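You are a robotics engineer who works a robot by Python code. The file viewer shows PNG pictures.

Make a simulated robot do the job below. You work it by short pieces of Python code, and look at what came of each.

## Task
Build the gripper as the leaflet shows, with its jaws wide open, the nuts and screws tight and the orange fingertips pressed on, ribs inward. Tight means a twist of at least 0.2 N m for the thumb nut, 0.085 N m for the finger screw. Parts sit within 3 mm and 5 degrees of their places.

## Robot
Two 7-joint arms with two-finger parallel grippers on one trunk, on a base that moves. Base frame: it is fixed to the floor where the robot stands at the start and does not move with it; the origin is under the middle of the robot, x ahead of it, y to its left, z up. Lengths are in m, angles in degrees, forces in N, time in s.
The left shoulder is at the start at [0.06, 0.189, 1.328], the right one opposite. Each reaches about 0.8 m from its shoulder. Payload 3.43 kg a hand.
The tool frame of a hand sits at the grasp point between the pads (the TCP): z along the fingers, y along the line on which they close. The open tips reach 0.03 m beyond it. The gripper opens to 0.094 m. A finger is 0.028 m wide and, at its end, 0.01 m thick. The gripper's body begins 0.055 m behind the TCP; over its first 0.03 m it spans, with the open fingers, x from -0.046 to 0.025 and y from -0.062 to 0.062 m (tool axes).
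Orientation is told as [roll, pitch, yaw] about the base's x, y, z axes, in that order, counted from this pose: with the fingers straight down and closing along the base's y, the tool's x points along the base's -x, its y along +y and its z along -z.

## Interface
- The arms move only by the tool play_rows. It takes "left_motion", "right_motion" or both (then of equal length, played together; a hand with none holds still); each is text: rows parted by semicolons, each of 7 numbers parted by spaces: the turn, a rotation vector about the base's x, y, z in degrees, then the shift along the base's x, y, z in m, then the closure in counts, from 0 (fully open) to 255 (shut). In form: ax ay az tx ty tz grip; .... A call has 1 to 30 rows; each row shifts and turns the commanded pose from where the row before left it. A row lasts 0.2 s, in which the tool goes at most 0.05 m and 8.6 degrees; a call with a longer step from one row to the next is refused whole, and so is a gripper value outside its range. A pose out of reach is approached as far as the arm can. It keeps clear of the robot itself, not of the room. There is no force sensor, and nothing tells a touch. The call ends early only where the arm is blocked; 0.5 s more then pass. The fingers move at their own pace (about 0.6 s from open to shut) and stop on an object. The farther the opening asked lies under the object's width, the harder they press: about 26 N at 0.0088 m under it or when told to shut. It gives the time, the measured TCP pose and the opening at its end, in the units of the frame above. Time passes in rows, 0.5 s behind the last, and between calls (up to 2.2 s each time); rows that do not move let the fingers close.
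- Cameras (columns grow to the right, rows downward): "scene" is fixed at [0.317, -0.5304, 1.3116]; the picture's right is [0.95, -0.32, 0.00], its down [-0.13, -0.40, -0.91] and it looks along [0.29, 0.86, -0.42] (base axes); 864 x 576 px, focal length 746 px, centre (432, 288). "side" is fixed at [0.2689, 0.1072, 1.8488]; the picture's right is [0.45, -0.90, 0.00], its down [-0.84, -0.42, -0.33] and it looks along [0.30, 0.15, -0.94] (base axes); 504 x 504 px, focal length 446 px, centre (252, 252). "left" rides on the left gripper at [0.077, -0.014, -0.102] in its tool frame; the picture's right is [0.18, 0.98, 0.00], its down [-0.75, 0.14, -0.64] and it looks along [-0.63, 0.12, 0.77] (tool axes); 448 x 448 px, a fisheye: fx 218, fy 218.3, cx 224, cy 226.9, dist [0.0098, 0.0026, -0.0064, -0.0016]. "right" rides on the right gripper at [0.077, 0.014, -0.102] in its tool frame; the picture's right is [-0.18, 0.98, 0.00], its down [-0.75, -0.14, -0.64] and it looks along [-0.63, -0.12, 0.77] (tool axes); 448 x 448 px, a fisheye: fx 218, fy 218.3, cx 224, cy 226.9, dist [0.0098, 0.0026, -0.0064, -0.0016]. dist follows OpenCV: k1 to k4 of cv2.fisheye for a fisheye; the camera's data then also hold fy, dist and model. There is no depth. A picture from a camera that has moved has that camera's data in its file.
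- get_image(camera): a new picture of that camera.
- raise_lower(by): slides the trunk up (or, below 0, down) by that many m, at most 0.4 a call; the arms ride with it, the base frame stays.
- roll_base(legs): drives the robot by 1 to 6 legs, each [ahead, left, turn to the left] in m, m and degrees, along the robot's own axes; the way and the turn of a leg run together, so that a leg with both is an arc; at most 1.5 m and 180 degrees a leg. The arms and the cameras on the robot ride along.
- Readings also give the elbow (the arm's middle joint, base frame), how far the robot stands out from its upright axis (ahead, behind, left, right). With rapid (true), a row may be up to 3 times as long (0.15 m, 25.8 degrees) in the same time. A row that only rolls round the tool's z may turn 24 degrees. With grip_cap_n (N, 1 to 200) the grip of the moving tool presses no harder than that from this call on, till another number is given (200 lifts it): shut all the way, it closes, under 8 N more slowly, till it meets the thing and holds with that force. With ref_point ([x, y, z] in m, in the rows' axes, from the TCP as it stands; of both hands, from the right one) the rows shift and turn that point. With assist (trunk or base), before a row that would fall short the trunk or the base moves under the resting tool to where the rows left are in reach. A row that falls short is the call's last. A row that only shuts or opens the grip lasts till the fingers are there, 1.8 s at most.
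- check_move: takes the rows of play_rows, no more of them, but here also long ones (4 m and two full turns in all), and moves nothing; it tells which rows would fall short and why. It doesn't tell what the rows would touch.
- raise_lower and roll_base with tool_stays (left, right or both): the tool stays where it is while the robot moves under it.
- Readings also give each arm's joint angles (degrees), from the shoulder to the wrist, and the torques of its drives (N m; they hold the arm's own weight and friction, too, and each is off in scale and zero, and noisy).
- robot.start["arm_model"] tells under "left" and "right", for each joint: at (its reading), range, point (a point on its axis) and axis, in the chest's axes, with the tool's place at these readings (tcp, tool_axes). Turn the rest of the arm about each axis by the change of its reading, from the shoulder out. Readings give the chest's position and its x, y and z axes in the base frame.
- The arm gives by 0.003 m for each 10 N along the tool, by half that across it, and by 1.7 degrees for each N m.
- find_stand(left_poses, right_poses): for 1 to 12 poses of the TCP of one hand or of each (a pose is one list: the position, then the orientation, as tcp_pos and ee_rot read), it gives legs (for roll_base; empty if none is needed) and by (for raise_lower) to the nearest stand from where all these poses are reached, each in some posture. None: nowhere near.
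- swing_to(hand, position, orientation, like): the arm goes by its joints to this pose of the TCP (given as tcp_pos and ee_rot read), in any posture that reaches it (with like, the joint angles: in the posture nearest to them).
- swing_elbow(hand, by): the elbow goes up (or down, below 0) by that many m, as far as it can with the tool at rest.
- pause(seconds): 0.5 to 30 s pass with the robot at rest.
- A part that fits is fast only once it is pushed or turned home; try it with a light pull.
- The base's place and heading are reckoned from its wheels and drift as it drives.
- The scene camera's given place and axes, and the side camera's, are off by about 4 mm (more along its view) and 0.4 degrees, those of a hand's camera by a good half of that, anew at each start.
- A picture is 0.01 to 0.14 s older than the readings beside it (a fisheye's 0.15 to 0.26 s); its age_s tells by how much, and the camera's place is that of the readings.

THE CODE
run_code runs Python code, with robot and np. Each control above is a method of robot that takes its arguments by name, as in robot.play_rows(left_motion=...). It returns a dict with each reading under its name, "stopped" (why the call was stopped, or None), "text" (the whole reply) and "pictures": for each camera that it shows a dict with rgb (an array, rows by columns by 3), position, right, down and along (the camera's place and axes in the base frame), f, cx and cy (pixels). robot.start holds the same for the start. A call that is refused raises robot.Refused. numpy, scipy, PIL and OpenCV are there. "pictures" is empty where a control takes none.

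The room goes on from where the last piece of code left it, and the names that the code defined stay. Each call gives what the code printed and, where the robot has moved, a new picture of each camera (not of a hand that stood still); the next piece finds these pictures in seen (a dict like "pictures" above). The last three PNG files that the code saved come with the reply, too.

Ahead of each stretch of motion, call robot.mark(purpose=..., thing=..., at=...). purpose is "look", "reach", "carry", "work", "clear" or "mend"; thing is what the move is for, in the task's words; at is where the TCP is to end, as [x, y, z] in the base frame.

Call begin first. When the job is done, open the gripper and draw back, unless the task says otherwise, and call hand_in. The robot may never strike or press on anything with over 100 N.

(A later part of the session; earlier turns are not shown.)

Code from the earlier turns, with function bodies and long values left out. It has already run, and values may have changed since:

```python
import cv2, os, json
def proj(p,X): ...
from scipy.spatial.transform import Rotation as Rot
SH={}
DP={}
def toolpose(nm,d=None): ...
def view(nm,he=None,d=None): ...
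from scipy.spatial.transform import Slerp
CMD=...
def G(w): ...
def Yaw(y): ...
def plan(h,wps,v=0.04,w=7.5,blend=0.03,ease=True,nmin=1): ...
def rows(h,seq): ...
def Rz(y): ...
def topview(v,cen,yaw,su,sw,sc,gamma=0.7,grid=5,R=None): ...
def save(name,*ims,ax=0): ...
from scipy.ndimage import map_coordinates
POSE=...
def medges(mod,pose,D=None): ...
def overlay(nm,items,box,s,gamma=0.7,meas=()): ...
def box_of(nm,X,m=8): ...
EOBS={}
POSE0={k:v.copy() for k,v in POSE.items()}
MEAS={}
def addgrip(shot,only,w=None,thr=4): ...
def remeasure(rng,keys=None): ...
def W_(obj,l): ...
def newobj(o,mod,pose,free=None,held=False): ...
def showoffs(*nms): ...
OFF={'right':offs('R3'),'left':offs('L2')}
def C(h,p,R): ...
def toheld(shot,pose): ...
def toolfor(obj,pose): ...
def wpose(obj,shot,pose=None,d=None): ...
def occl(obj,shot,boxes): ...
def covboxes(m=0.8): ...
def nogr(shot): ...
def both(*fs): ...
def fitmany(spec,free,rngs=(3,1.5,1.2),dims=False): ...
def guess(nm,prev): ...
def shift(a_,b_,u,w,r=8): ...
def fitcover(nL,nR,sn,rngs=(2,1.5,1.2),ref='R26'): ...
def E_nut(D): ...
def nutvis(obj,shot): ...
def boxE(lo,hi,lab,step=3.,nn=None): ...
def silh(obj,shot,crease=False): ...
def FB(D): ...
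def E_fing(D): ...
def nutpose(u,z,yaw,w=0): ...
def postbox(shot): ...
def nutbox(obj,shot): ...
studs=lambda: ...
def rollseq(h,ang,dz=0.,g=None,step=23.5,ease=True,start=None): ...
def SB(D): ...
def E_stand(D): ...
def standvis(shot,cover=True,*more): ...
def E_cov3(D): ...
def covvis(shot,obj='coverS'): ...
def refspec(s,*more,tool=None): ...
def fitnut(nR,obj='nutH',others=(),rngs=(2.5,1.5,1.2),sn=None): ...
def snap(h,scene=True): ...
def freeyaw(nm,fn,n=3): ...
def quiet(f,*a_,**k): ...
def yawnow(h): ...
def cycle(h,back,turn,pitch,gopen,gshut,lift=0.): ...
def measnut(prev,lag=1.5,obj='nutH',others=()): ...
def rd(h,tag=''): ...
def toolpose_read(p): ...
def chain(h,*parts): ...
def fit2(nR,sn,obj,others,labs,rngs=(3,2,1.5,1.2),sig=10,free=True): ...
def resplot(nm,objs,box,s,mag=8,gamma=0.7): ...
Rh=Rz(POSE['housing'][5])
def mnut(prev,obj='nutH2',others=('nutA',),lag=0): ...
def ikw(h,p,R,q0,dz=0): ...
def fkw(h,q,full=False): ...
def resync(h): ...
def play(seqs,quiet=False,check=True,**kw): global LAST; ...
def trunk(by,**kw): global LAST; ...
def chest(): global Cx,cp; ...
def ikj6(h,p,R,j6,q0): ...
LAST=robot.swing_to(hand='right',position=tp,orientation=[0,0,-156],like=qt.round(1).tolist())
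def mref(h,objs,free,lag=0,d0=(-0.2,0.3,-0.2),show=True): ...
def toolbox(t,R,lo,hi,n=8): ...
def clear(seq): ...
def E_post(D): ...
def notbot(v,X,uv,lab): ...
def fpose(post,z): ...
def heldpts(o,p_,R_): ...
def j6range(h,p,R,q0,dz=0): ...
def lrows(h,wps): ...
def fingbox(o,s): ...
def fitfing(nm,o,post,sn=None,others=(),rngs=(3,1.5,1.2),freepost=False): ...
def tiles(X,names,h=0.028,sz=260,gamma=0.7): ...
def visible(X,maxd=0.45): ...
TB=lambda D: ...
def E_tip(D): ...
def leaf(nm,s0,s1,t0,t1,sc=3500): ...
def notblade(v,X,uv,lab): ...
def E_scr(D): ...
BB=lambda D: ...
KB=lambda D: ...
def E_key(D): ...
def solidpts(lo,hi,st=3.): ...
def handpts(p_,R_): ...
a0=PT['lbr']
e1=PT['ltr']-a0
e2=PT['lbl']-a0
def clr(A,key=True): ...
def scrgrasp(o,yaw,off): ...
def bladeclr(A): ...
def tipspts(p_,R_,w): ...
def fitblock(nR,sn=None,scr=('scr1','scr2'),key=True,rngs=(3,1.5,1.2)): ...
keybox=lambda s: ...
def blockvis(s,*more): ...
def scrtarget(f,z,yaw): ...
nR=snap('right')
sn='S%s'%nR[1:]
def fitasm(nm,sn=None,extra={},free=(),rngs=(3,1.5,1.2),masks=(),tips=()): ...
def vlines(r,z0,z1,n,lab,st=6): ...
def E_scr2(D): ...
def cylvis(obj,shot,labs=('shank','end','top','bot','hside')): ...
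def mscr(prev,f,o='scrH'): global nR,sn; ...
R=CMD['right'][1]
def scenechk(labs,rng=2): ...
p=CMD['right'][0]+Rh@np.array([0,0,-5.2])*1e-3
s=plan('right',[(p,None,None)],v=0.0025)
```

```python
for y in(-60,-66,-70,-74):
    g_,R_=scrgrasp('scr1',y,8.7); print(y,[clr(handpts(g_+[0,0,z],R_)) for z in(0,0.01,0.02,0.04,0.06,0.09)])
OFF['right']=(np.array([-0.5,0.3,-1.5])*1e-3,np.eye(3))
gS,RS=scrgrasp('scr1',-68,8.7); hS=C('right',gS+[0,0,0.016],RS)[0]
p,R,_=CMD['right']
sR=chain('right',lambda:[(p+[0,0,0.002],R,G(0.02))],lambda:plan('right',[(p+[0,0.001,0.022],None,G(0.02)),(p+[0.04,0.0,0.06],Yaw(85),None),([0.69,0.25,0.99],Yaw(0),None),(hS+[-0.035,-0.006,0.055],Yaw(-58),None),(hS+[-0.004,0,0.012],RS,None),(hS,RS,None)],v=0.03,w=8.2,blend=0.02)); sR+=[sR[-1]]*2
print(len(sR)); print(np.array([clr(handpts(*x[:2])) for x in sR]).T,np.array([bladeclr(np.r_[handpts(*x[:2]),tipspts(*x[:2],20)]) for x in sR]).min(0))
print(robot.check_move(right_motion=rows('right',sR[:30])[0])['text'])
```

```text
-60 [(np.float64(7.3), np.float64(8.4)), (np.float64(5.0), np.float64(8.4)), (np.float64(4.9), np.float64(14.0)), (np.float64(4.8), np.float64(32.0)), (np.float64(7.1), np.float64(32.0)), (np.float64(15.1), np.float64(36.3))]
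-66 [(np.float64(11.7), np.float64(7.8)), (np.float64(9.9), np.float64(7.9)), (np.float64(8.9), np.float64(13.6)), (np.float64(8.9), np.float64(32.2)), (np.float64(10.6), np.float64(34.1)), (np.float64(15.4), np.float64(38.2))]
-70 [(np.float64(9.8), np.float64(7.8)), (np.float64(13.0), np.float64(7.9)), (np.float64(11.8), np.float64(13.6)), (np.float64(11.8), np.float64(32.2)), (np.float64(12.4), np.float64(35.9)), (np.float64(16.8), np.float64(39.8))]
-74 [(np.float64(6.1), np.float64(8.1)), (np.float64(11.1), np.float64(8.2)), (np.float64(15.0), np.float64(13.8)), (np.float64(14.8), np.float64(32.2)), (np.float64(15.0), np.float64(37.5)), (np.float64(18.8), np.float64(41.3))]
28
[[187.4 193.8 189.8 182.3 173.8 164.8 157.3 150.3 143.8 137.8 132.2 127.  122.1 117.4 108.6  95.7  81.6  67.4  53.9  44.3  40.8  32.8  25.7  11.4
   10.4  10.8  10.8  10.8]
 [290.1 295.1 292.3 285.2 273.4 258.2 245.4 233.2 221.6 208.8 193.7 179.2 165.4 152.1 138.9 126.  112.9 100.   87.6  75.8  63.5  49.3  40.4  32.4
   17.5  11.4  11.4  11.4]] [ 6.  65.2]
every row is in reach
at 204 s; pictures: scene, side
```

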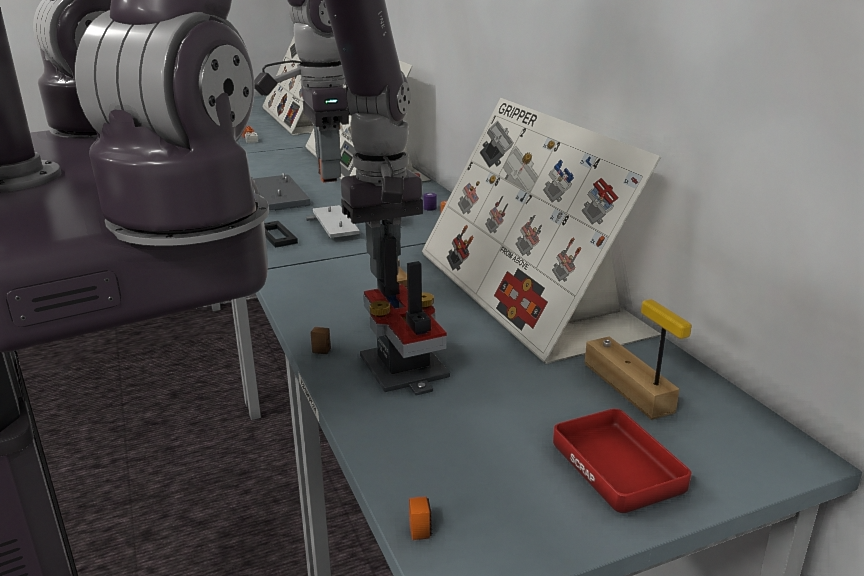

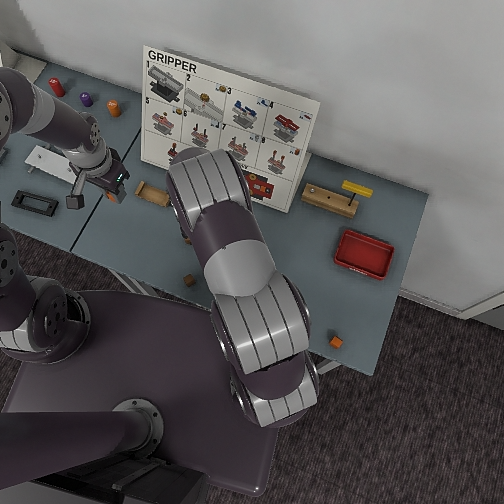

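```python
def vplan(h,wps,vs,w=8.2,blend=0.02):
    """rounded polyline with a speed for each leg"""
    fine=plan(h,wps,v=0.03/12,w=w/12,blend=blend,ease=False) if False else None
    p0,Rc,g0=CMD[h]; Ps=[p0.copy()]; Rs=[Rc]; Gs=[g0]
    for wp in wps:
        Ps.append(np.array(wp[0],float)); Rs.append(Rs[-1] if wp[1] is None else wp[1]); Gs.append(Gs[-1] if wp[2] is None else wp[2])
    Ps=np.array(Ps); n=len(Ps)
    dur=np.array([max(np.linalg.norm(Ps[i+1]-Ps[i])/vs[i],np.degrees(Rot.from_matrix(Rs[i+1]@Rs[i].T).magnitude())/w,1e-3) for i in range(n-1)])
    T=np.r_[0,np.cumsum(dur)]; sl=Slerp(T,Rot.from_matrix(Rs)); lin=lambda t:np.array([np.interp(t,T,Ps[:,k]) for k in range(3)])
    def pos(t):
        for i in range(1,n-1):
            ta=dur[i-1]*min(0.5,blend/max(np.linalg.norm(Ps[i]-Ps[i-1]),1e-6)); tb=dur[i]*min(0.5,blend/max(np.linalg.norm(Ps[i+1]-Ps[i]),1e-6))
            if T[i]-ta<t<T[i]+tb:
                u=(t-T[i]+ta)/(ta+tb); return (1-u)**2*lin(T[i]-ta)+2*u*(1-u)*Ps[i]+u*u*lin(T[i]+tb)
        return lin(t)
    N=int(np.ceil(T[-1]+0.9)); wt=np.ones(N); wt[0]=0.6; wt[-1]=0.5
    ts=np.minimum(np.cumsum(wt)/wt.sum()*T[-1],T[-1])
    return [(pos(t),sl(t).as_matrix(),int(round(np.interp(t,T,Gs)))) for t in ts]
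sR=chain('right',lambda:[(p+[0,0,0.002],R,G(0.02))],lambda:vplan('right',[(p+[0,0.001,0.022],None,G(0.02)),(p+[0.04,0.0,0.06],Yaw(85),None),([0.69,0.25,0.99],Yaw(-5),None),(hS+[-0.03,-0.005,0.05],Yaw(-64),None),(hS+[-0.004,0,0.016],RS,None),(hS,RS,None)],[0.02,0.03,0.035,0.035,0.018,0.009])); sR+=[sR[-1]]
print(len(sR),np.array([clr(handpts(*x[:2])) for x in sR]).min(0),np.array([bladeclr(np.r_[handpts(*x[:2]),tipspts(*x[:2],20)]) for x in sR]).min(0))
robot.mark(purpose='reach',thing='finger screw',at=hS.tolist())
play({'right':sR})
nL=snap('left',scene=False); nR=snap('right'); sn='S%s'%nR[1:]; toolpose(nR); DP[nR]=np.array([0,0,-1.,0,0,0]); SH[nR]['sig']=1.5
def fitscr1(nR,sn,labs=None):
    sp={(nR,'block'):dict(extra=blockvis(nR,keybox(nR)),thr=8),(nR,'scr1'):dict(extra=nutvis('scr1',nR),thr=8)}
    if labs: k=addgrip(sn,labs); sp[k]=EOBS[k]
    fitmany(sp,[],(3,1.5,1.2)); showoffs(nR); print('screw in tool',toheld(nR,POSE['scr1']).round(2))
    k=addgrip(sn,labs or ['zz']); bx=box_of(sn,W_('scr1',[0,0,8])[None],24)
    if not labs: EOBS.pop(k)
    save('b.png',overlay(sn,[(k[1],wpose(k[1],sn)),('screw',POSE['scr1'])],bx,14,0.7),resplot(nR,['block','scr1'],(170,120,280,240),6,mag=4),ax=1)
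fitscr1(nR,sn)
save('a.png',overlay(nL,[],(15,120,95,185),12,0.5))
```

```text
29 [10.5 11.4] [ 6.  65.2]
right t 210.7 cmd [0.8044 0.1927 0.8802] [ -0.  -0. -68.] | read-cmd mm [-0.1 -0.3  0.2] fk-cmd [-1.4 -0.7 -0.5] rot [0.02 0.22 0.  ] open 0.0201 
   q [1.0, 57.6, 31.8, 49.3, 0.1, 41.3, 79.2] tq [0.65, -16.26, -8.08, -4.76, -0.04, -0.17, -0.05] chest [0.2177, 0.2675, 1.2131] stopped None
DP {'R86': [1.03, 0.71, -0.41, 0.0, -0.01, -0.01]}
{('R86', 'block'): (6, 0.37), ('R86', 'scr1'): (13, 0.37)}
R86 seen-cmd mm [ 0.7   0.05 -0.49] [ 0.04  0.09 -0.07]
screw in tool [ -9.32  -0.98 -41.42  -0.04  -0.09  68.07]
at 211 s; pictures: scene, right, side, b.png, a.png
```

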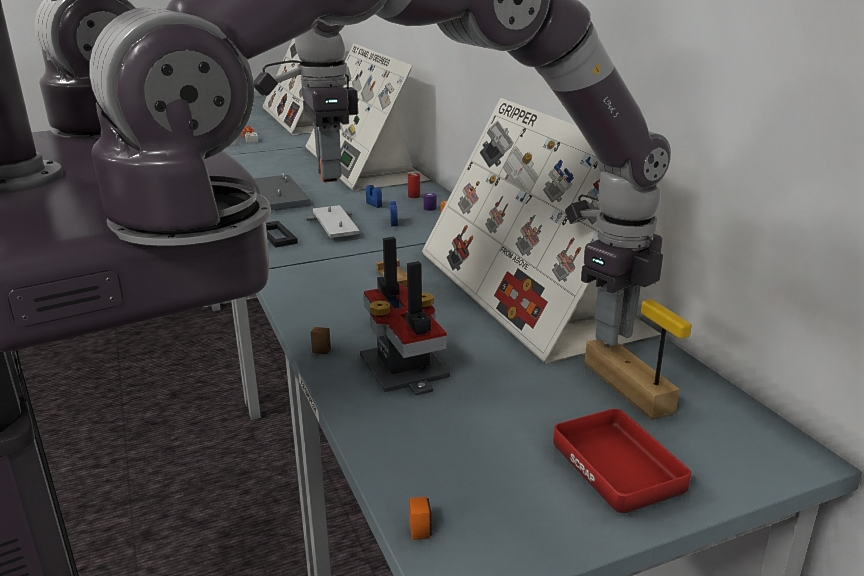

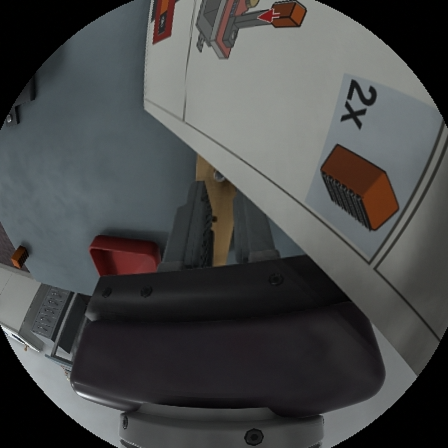

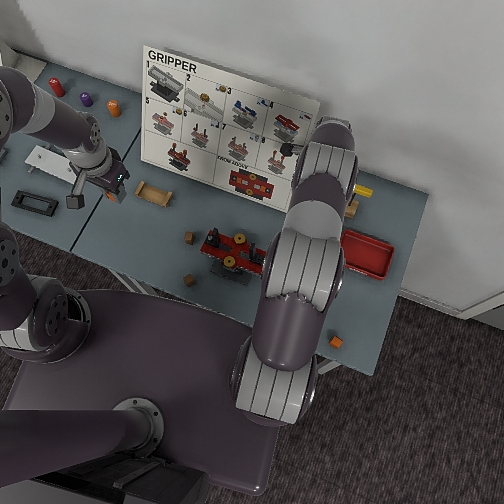

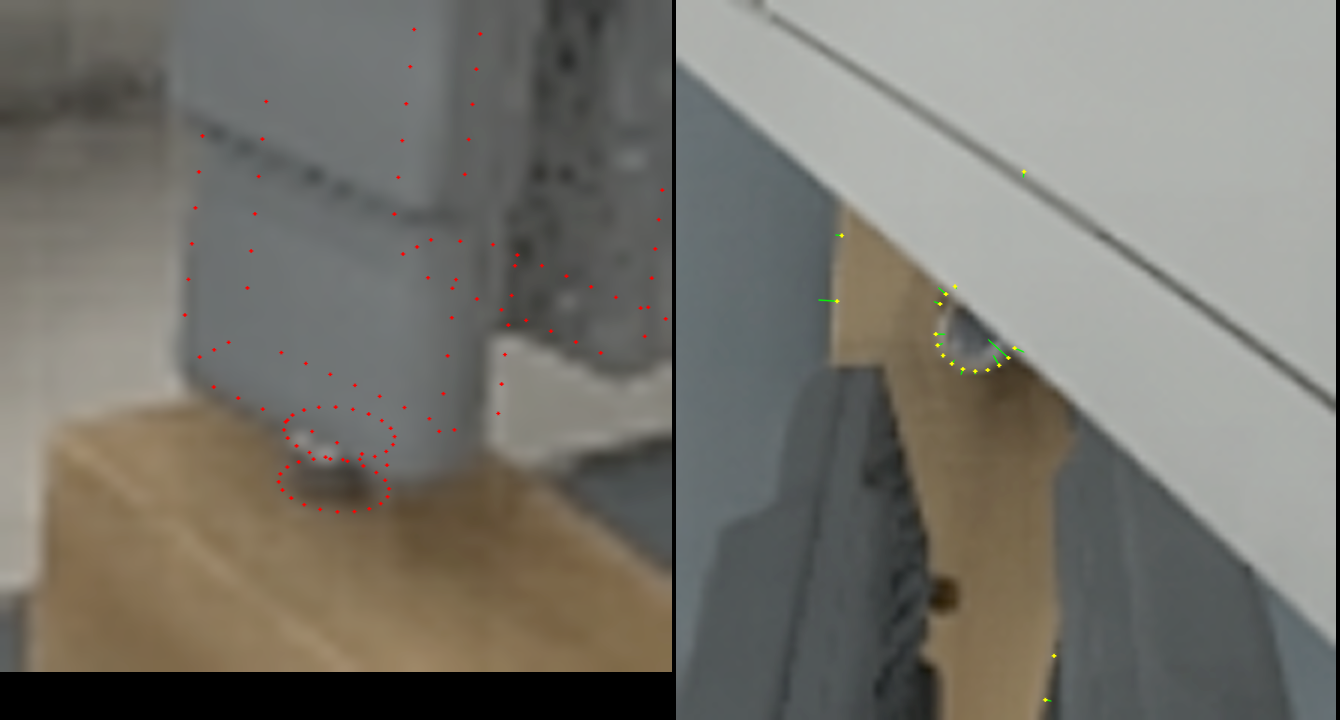

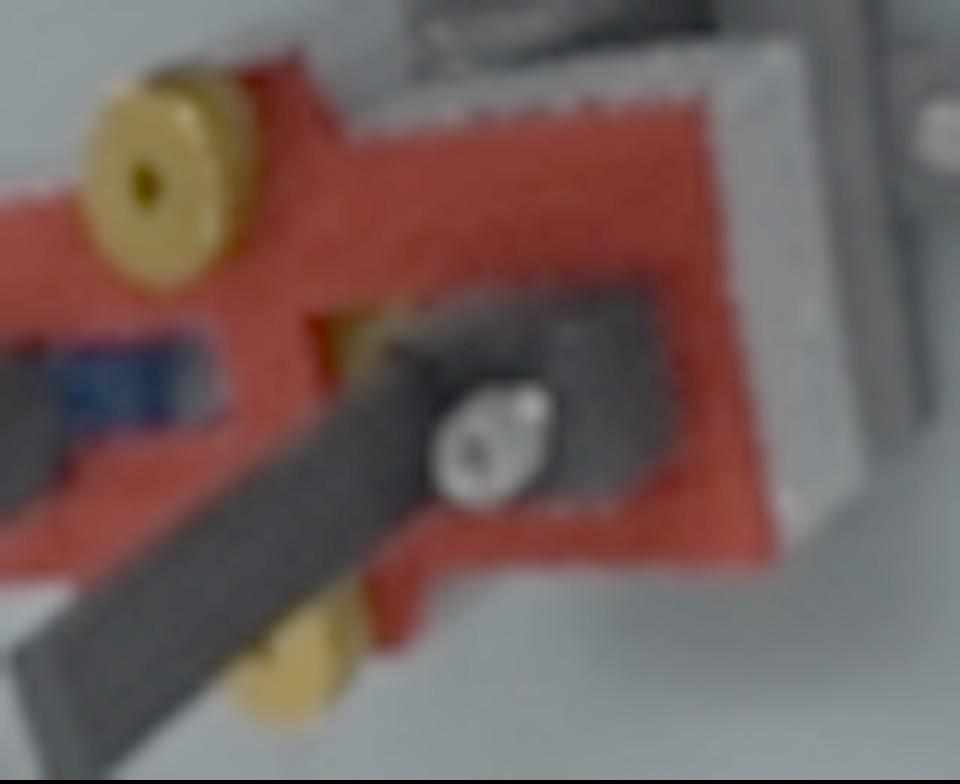

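```python
def noleaf(v,X,uv,lab):
    o=v['position']; n=np.cross(e1,e2); t=((a0-o)@n)/((X-o)@n); P=o+(X-o)*t[:,None]; s_=(P-a0)@e1/(e1@e1); t_=(P-a0)@e2/(e2@e2)
    return ~((t>0)&(t<1)&(t_>-0.003)&(s_>0)&(s_<1))
def fitscr1(nR,sn,labs=None):
    sp={(nR,'block'):dict(extra=blockvis(nR,keybox(nR),noleaf),thr=8),(nR,'scr1'):dict(extra=both(nutvis('scr1',nR),noleaf),thr=8)}
    k=addgrip(sn,labs); sp[k]=EOBS[k]
    fitmany(sp,[],(3,1.5,1.2)); showoffs(nR); print('screw in tool',toheld(nR,POSE['scr1']).round(2))
    bx=box_of(sn,W_('scr1',[8,0,8])[None],27)
    save('b.png',overlay(sn,[(k[1],wpose(k[1],sn)),('screw',POSE['scr1'])],bx,14,0.7,meas=[MEAS[k]]),overlay(nR,[('block',POSE['block']),('screw',POSE['scr1']),W_('block',[0,5,0])],(180,140,270,260),6),ax=1)
fitscr1(nR,sn,['foutR','toutR','tinL','boutL'])
```

```text
DP {'R86': [0.61, 0.51, -1.7, -0.02, -0.04, 0.05]}
{('R86', 'block'): (5, 0.94), ('R86', 'scr1'): (10, 0.54), ('S86', 'grip20.1'): (27, 0.59)}
R86 seen-cmd mm [ 0.28 -0.14 -1.78] [ 0.02  0.06 -0.01]
screw in tool [ -9.38  -0.53 -40.13  -0.02  -0.06  68.01]
at 211 s; pictures: b.png
```

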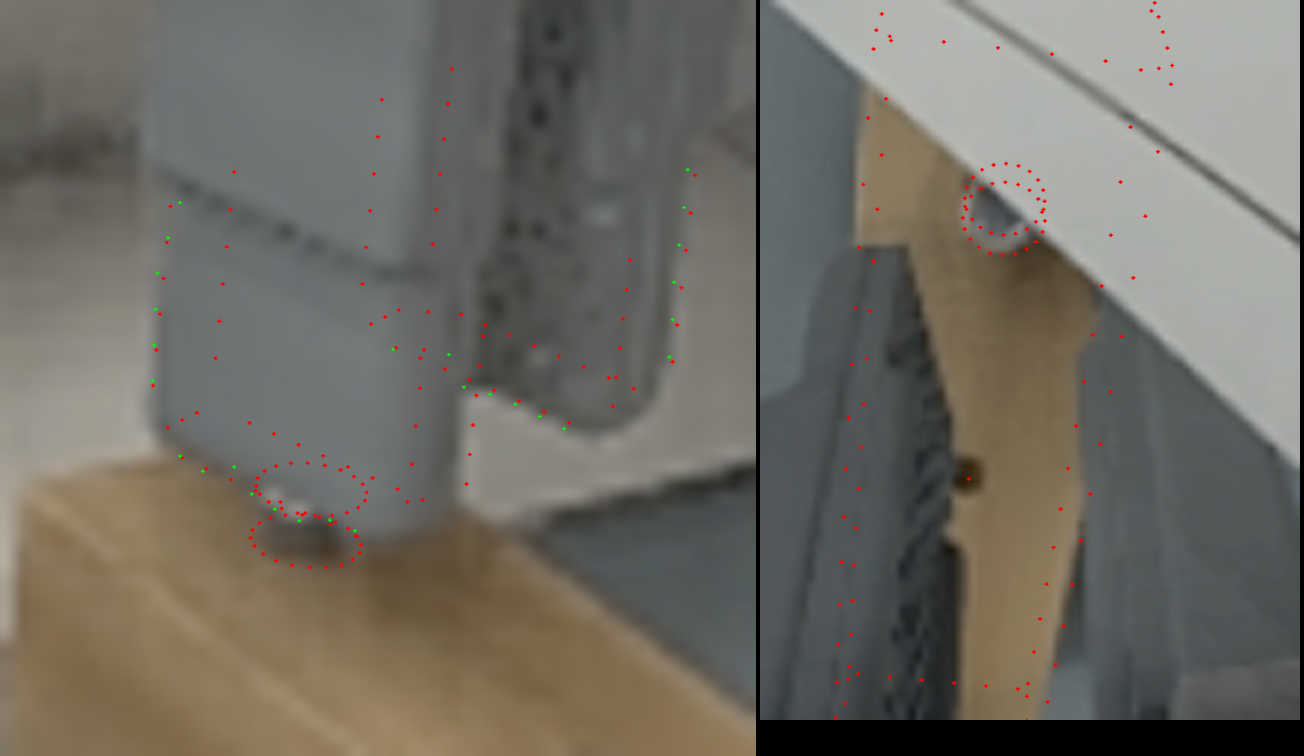

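```python
t=CMD['right'][0]+Rz(-68)@np.array([-0.6,-0.4,-15.2])*1e-3
robot.mark(purpose='reach',thing='finger screw',at=t.tolist())
s=plan('right',[(t,None,G(0.017))],v=0.006); play({'right':s+[s[-1]]})
prev=nR; nR=snap('right'); sn='S%s'%nR[1:]; toolpose(nR); DP[nR]=DP[prev].copy(); SH[nR]['sig']=1.5
fitscr1(nR,sn,['foutR','toutR','tinL','boutL'])
```

```text
right t 212.5 cmd [0.8038 0.1931 0.865 ] [ -0.  -0. -68.] | read-cmd mm [-1.9  0.2  0.6] fk-cmd [-2.1 -1.   0.2] rot [-0.26  0.11 -0.1 ] open 0.017 
   q [0.9, 59.9, 31.6, 48.1, -0.2, 40.5, 79.6] tq [0.96, -15.59, -8.45, -5.16, 0.03, -0.06, -0.11] chest [0.2176, 0.2676, 1.2131] stopped None
DP {}
{('S87', 'grip17.0'): (26, 0.29)}
R87 seen-cmd mm [-0.81  0.26 -1.62] [-0.13  0.11 -0.07]
screw in tool [ -8.05   0.76 -25.07   0.13  -0.11  68.07]
at 213 s; pictures: scene, right, side, b.png
```

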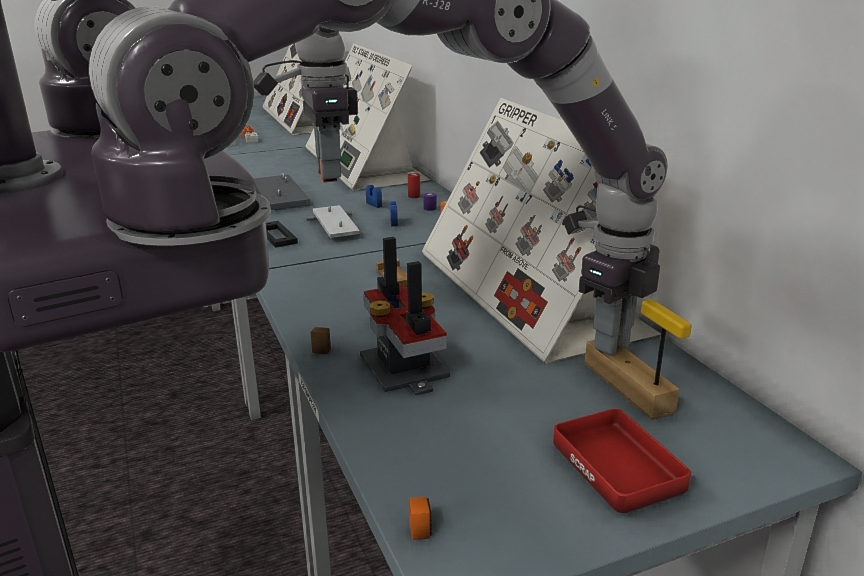

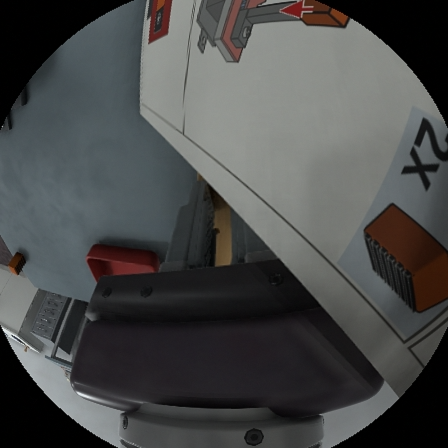

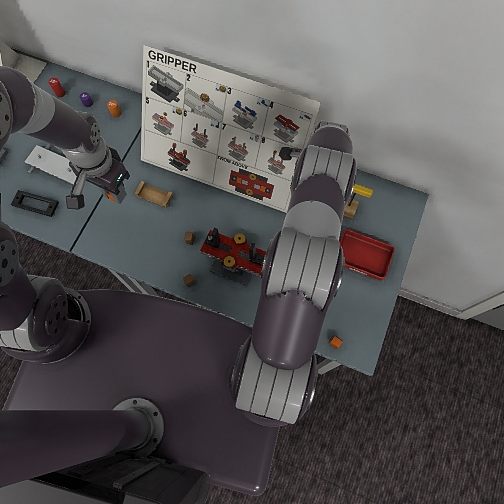

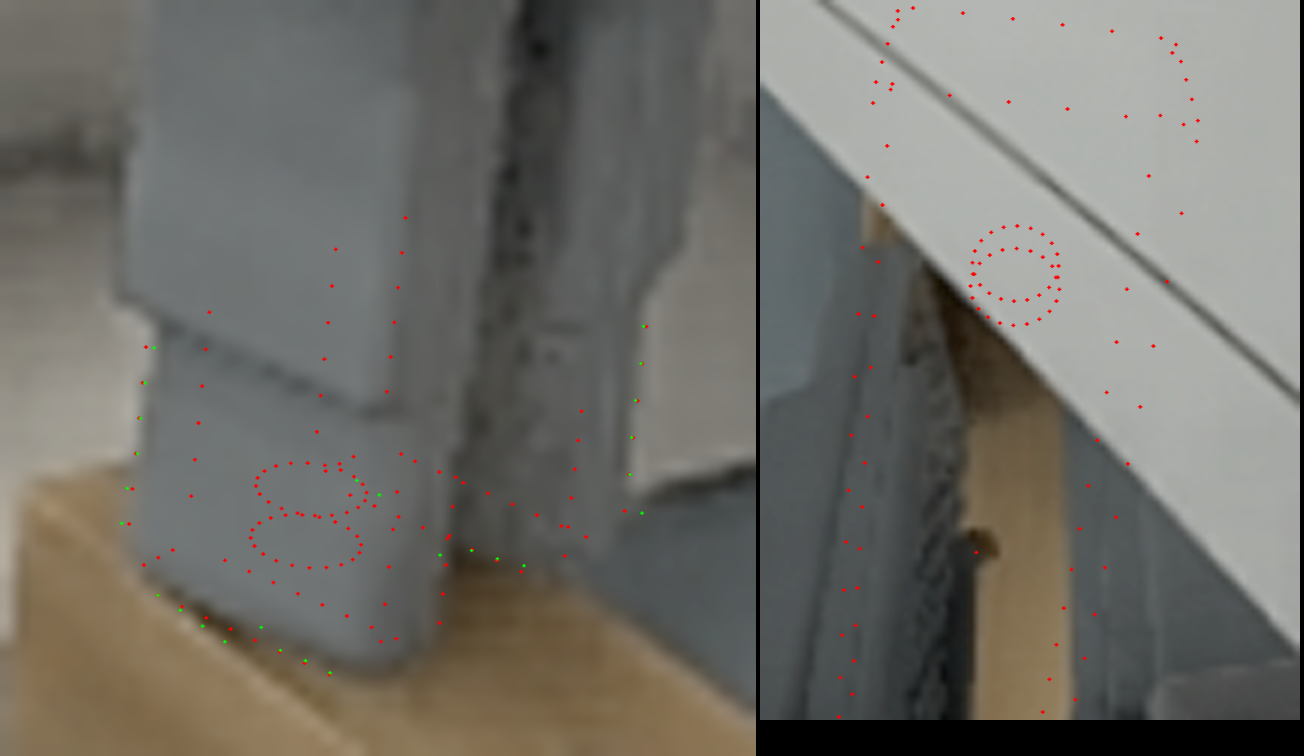

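```python
p=CMD['right'][0]+Rz(-68)@np.array([-0.0,0.6,-0.4])*1e-3; R=CMD['right'][1]
mid=np.array([0.70,0.19,0.965])
robot.mark(purpose='carry',thing='finger screw',at=mid.tolist())
play({'right':[(p,R,G(0.016)),(p,R,255)]}); 
if 0.007<LAST['right_opening']<0.0115:
    s=vplan('right',[(p+[0,0,0.02],None,None),(p+[-0.03,-0.004,0.06],None,None),(mid,Yaw(-78),None)],[0.008,0.02,0.03],blend=0.008); s+=[s[-1]]*2
    print(np.array([clr(handpts(*x[:2])) for x in s]).min(0)); play({'right':s})
nR=snap('right'); sn='S%s'%nR[1:]; toolpose(nR); DP[nR]=np.array([0,0,-1.,0,0,0]); SH[nR]['sig']=1.5
newobj('scrH2','screw2',[-8.2,0,-24.8,0,0,0],free=[1,0.3,0.7,1,3,0],held=True)
X=wpose('scrH2',nR); lab,Xs,_=medges('screw2',X)
k=addgrip(sn,['zz']); EOBS.pop(k)
save('b.png',overlay(sn,[(k[1],wpose(k[1],sn)),Xs[cylvis('scrH2',nR)(view(sn),Xs,None,lab)]],box_of(sn,X[:3][None]*1e-3,20),16,0.8),overlay(nR,[Xs[cylvis('scrH2',nR)(view(nR),Xs,None,lab)]],(202,162,242,204),16,0.7),ax=1)
```

```text
right t 213.3 cmd [0.8044 0.1933 0.8646] [ -0.  -0. -68.] | read-cmd mm [-0.6  0.7 -0.8] fk-cmd [-1.3 -1.  -0.3] rot [-0.26  0.11 -0.1 ] open 0.0086 
   q [0.9, 60.5, 31.2, 47.6, -0.2, 40.9, 79.6] tq [0.94, -16.52, -7.87, -4.72, -0.03, -0.14, -0.06] chest [0.2177, 0.2676, 1.2131] stopped None
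[10.1  8.1]
right t 215.6 cmd [0.7   0.19  0.965] [ -0.  -0. -78.] | read-cmd mm [-0.4 -0.8 -0.7] fk-cmd [-1.4 -0.7  0.4] rot [-0.02  0.1  -0.2 ] open 0.0086 
   q [-1.6, 23.6, 45.5, 79.4, 0.0, 31.4, 92.1] tq [1.05, -11.48, -7.63, -4.61, -0.07, -0.13, -0.02] chest [0.2172, 0.2675, 1.2131] stopped None
at 216 s; pictures: scene, right, side, b.png
```

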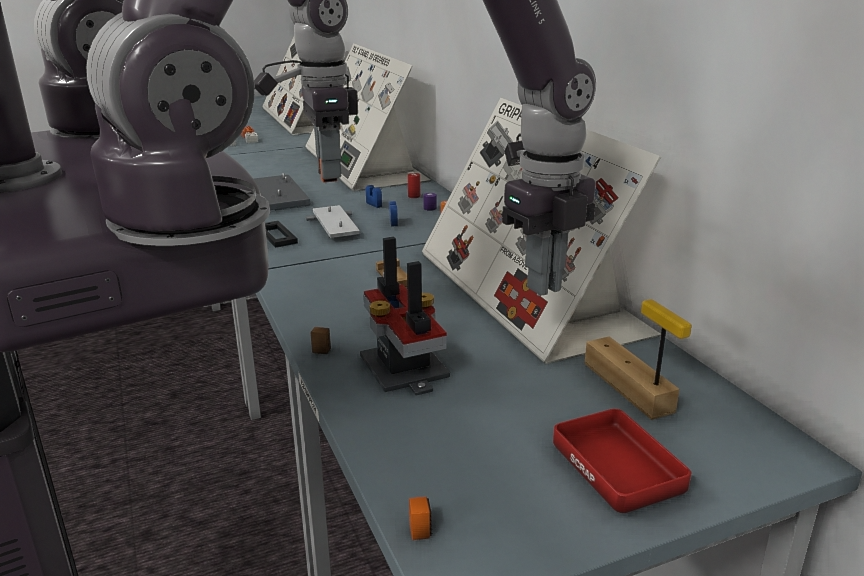

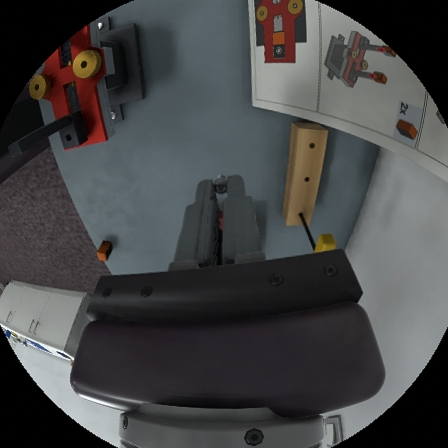

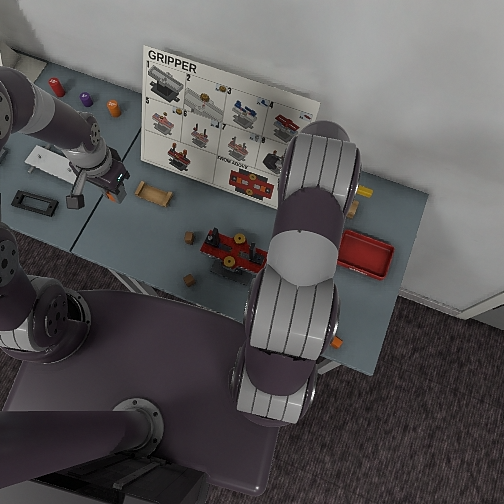

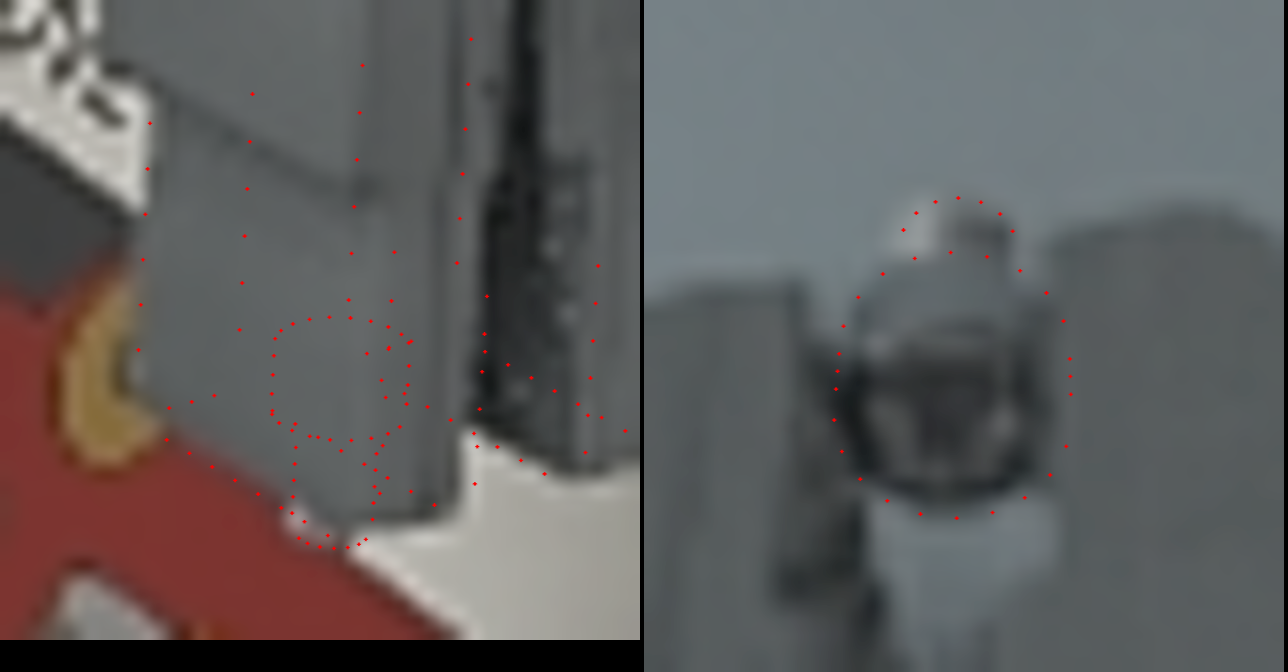

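```python
POSE['scrH2'][:3]=[-8.35,-0.3,-24.8]; POSE0['scrH2']=POSE['scrH2'].copy()
OFF['right']=(np.array([-0.5,-0.8,-0.6])*1e-3,np.eye(3))
hp,RP=C('right',*toolfor('scrH2',scrtarget('fingRS',16+3.2,-85.7))); print(hp)
s=vplan('right',[(hp+[0.03,-0.005,0.022],RP,None),(hp+[0,-0.0005,0.007],None,None),(hp,None,None)],[0.03,0.016,0.005],blend=0.012); s+=[s[-1]]*2
print(len(s),np.array([bladeclr(np.r_[handpts(*x[:2]),tipspts(*x[:2],9)]) for x in s]).min(0))
robot.mark(purpose='carry',thing='finger screw',at=hp.tolist())
play({'right':s}); DP[nR]=np.zeros(6)
e=mscr(nR,'fingRS','scrH2'); scenechk(['foutR','toutR','tinL','boutL']); print(DP[nR].round(2))
X=wpose('scrH2',nR); lab,Xs,_=medges('screw2',X); k=addgrip(sn,['zz']); EOBS.pop(k)
save('b.png',overlay(sn,[(k[1],wpose(k[1],sn)),Xs[cylvis('scrH2',nR)(view(sn),Xs,None,lab)],('finger',POSE['fingRS'])],box_of(sn,X[:3][None]*1e-3-[0,0,0.008],24),16,0.6))
```

```text
[0.5588 0.2252 0.9451]
11 [74.7  3.4]
right t 217.9 cmd [0.5588 0.2252 0.9451] [ -0.   -0.  -85.7] | read-cmd mm [-0.1  1.   0.2] fk-cmd [-3.6  0.1  0.6] rot [-0.2  -0.01 -0.1 ] open 0.0086 
   q [-16.0, 6.3, 58.3, 101.2, -0.2, 14.3, 114.3] tq [1.15, -8.32, -6.19, -2.79, -0.03, -0.13, -0.03] chest [0.2151, 0.2682, 1.2095] stopped None
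R89 seen-cmd mm [-0.66  0.97 -0.44] [-0.15  0.19 -0.1 ]
shank end from hole (u,w,z) [-0.08  1.73  3.34] head top H z 43.07
{np.str_('boutL'): [0.74, -0.0], np.str_('foutR'): [-0.58, 0.01], np.str_('tinL'): [-0.42, 0.39], np.str_('toutR'): [-0.11, 0.1]}
[ 0.17  0.64 -0.91  0.    0.14  0.01]
at 218 s; pictures: scene, right, side, b.png
```

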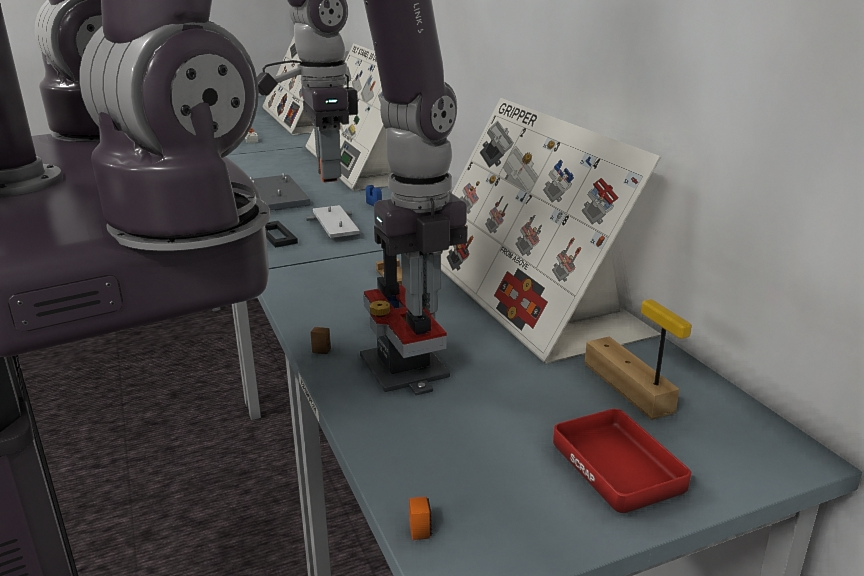

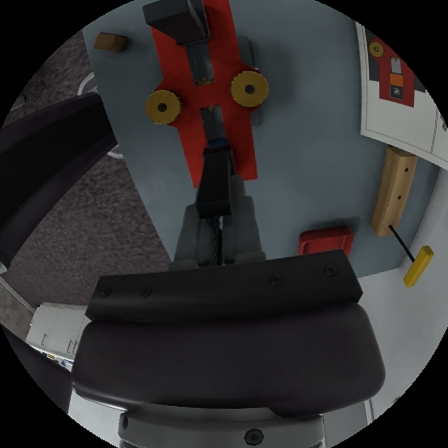

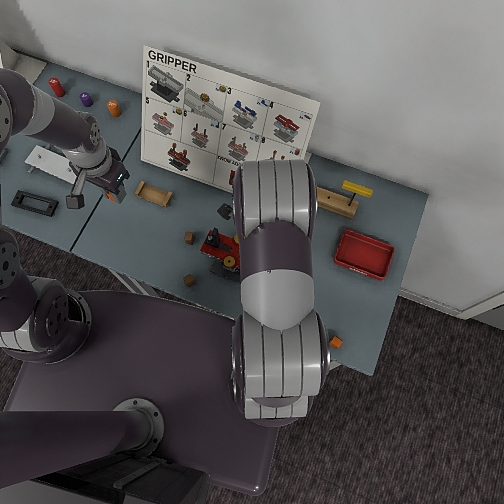

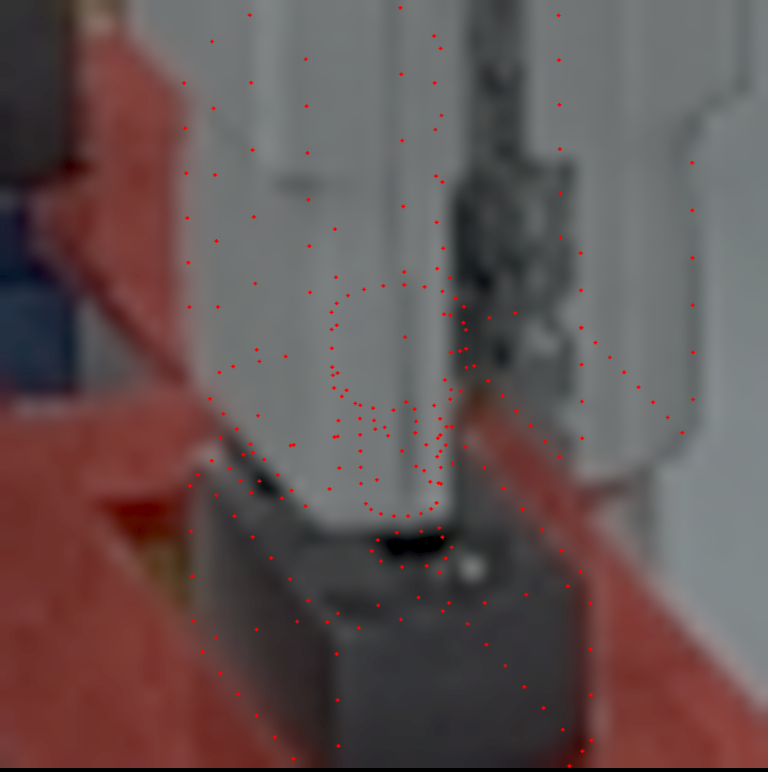

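```python
p=CMD['right'][0]+Rh@np.array([0.05,-1.6,-1.4])*1e-3; R=CMD['right'][1]
play({'right':[(p,R,255)]*3})
e=mscr(nR,'fingRS','scrH2'); scenechk(['foutR','toutR','tinL','boutL']); print(DP[nR].round(2))
```

```text
right t 218.6 cmd [0.559  0.2236 0.9437] [ -0.   -0.  -85.7] | read-cmd mm [ 0.1  0.7 -0.1] fk-cmd [-3.8 -0.1  0.3] rot [-0.2  -0.01 -0.1 ] open 0.0086 
   q [-15.7, 6.5, 58.5, 101.1, -0.2, 14.1, 114.1] tq [0.91, -8.13, -6.04, -3.03, -0.09, -0.11, -0.01] chest [0.2151, 0.2681, 1.2095] stopped None
R90 seen-cmd mm [-0.85  0.57 -0.77] [-0.11  0.24 -0.13]
shank end from hole (u,w,z) [-0.27 -0.23  1.62] head top H z 41.35
{np.str_('boutL'): [0.56, -0.0], np.str_('foutR'): [-0.26, 0.01], np.str_('tinL'): [-0.18, 0.17], np.str_('toutR'): [0.07, -0.06]}
[ 0.77  0.07 -0.64  0.04  0.13  0.03]
at 219 s; pictures: scene, side
```

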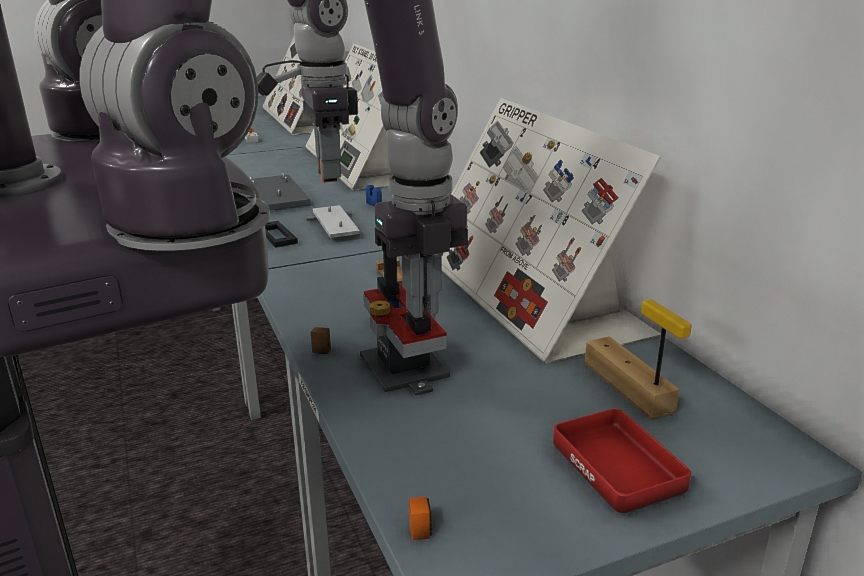

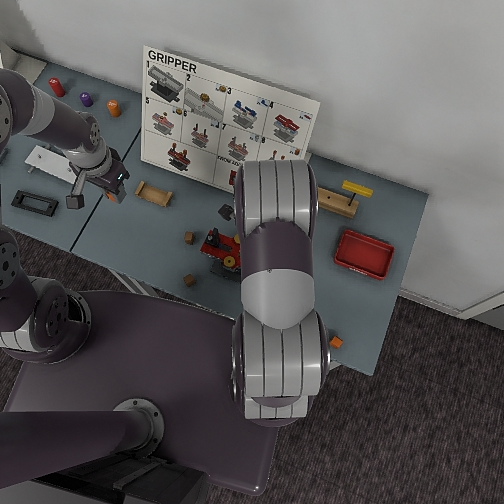

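```python
p=CMD['right'][0]+Rh@np.array([0.15,0.15,-5])*1e-3
s=plan('right',[(p,None,None)],v=0.0025); play({'right':s+[s[-1]]})
e=mscr(nR,'fingRS','scrH2')
if e[2]<-2.5:
    p=CMD['right'][0]+np.array([0,0,-7.3-e[2]])*1e-3
    s=plan('right',[(p,None,None)],v=0.0025); play({'right':s+[s[-1]]})
    e=mscr(nR,'fingRS','scrH2')
```

```text
right t 219.9 cmd [0.5591 0.2238 0.9387] [ -0.   -0.  -85.7] | read-cmd mm [-1.1  0.3  0.6] fk-cmd [-2.6 -0.   0.8] rot [-0.21  0.08 -0.1 ] open 0.0086 
   q [-15.6, 7.4, 58.8, 100.4, -0.2, 13.5, 113.9] tq [1.02, -7.86, -6.4, -3.27, -0.11, -0.04, -0.02] chest [0.2151, 0.2681, 1.2095] stopped None
R91 seen-cmd mm [-0.89  0.25 -0.03] [-0.13  0.25 -0.12]
shank end from hole (u,w,z) [-0.2  -0.4  -2.65] head top H z 37.09
right t 221.0 cmd [0.5591 0.2238 0.934 ] [ -0.   -0.  -85.7] | read-cmd mm [-0.5  2.4  2.2] fk-cmd [-3.3  0.9  2. ] rot [-0.2  -0.01 -0.1 ] open 0.0086 
   q [-15.8, 8.0, 59.1, 100.0, -0.1, 13.0, 114.0] tq [0.86, -7.48, -5.37, -2.37, -0.09, -0.1, -0.02] chest [0.2149, 0.2681, 1.2095] stopped None
R92 seen-cmd mm [-0.63  0.66  1.13] [ 0.    0.36 -0.01]
shank end from hole (u,w,z) [ 0.    0.09 -6.12] head top H z 33.61
at 221 s; pictures: scene, right, side
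```

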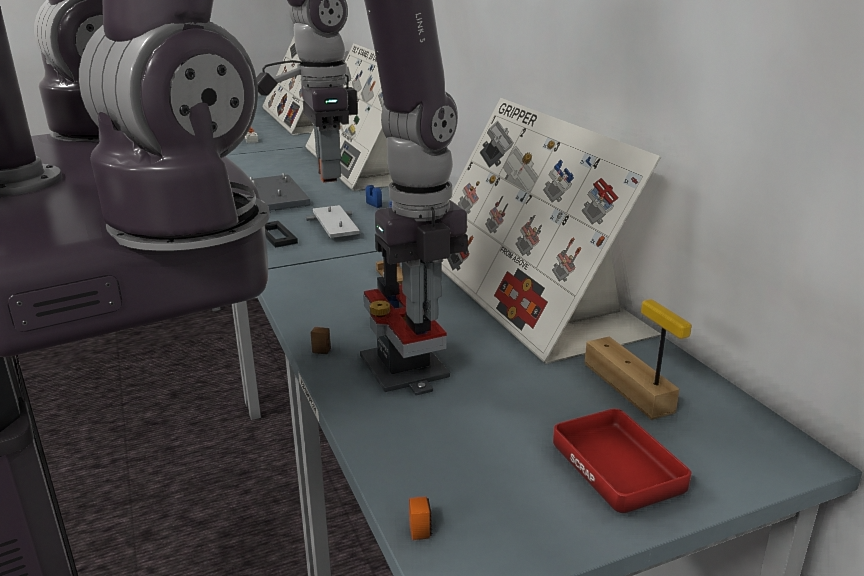

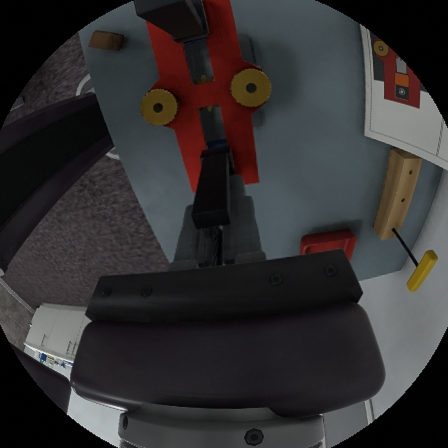

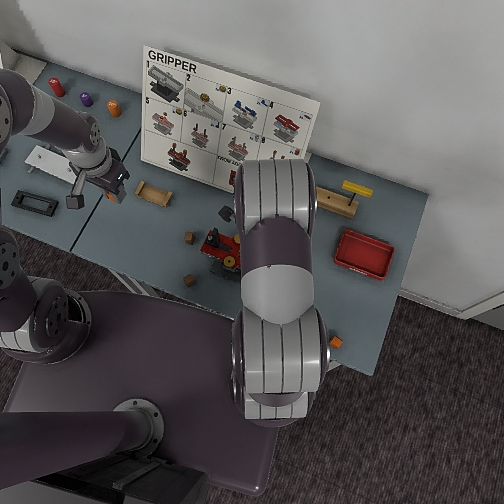

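```python
ims=[]
for s in('R62','R60'):
    ims.append(np.concatenate([topview(s,W_(o,[0,0,-0.3]),0,(-7,7),(-7,7),30,gamma=0.9,grid=0) for o in('scr2','scr1')]+[topview(s,W_('block',[0,-50,0]),0,(-7,7),(-7,7),30,gamma=0.5,grid=0)],1))
save('a.png',*ims)
def hexphase(s,cen,rs=(2.4,2.7,3.0,3.3)):
    v=view(s); a=np.radians(np.arange(0,360,2.)); out=[]
    for r in rs:
        uv=proj(v,cen+r*1e-3*np.stack([np.cos(a),np.sin(a),0*a],1)); I=map_coordinates(v['f32'].mean(-1),[uv[:,1],uv[:,0]],order=3)
        c=(-I*np.exp(6j*a)).mean(); out.append((r,round(np.degrees(np.angle(c))/6%60,1),round(abs(c),1),round(I.mean())))
    return out
for s in('R62','R60'):
    for o in('scr2','scr1'): print(s,o,hexphase(s,W_(o,[0,0,-0.3])))
def sideview(s,X,h=(0.008,0.045),sc=14,gamma=0.35):
    v=view(s); d=X-v['position']; d[2]=0; d/=np.linalg.norm(d); r=np.cross(d,[0,0,1.]); U,W=np.meshgrid(np.arange(-h[0],h[0],1e-3/sc),np.arange(h[1],-h[1],-1e-3/sc*1.5))
    uv=proj(v,X+U[...,None]*r+W[...,None]*[0,0,1.]).astype(np.float32); im=cv2.remap(v['f32'].astype(np.float32),uv[...,0],uv[...,1],cv2.INTER_CUBIC)
    im=np.ascontiguousarray((255*(np.clip(im,0,255)/255)**gamma).astype(np.uint8)); cv2.putText(im,'%s az%.0f'%(s,np.degrees(np.arctan2(-d[1],-d[0]))),(3,14),0,0.5,(255,0,0),1); return im
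save('b.png',*[sideview(s,W_('key',[0,0,-55])) for s in('R62','R60','R41','R88','S59','R89')],ax=1)
```

```text
R62 scr2 [(2.4, np.float64(6.5), np.float64(3.1), 42), (2.7, np.float64(4.9), np.float64(6.1), 59), (3.0, np.float64(3.0), np.float64(5.0), 85), (3.3, np.float64(55.4), np.float64(1.4), 104)]
R62 scr1 [(2.4, np.float64(6.7), np.float64(3.6), 54), (2.7, np.float64(5.8), np.float64(7.8), 75), (3.0, np.float64(5.3), np.float64(6.3), 98), (3.3, np.float64(2.8), np.float64(1.5), 111)]
R60 scr2 [(2.4, np.float64(58.6), np.float64(2.4), 56), (2.7, np.float64(59.1), np.float64(3.1), 73), (3.0, np.float64(0.1), np.float64(3.3), 94), (3.3, np.float64(1.6), np.float64(2.5), 110)]
R60 scr1 [(2.4, np.float64(5.5), np.float64(2.2), 59), (2.7, np.float64(2.8), np.float64(3.5), 78), (3.0, np.float64(0.4), np.float64(3.0), 99), (3.3, np.float64(58.5), np.float64(1.6), 110)]
at 221 s; pictures: a.png, b.png
```

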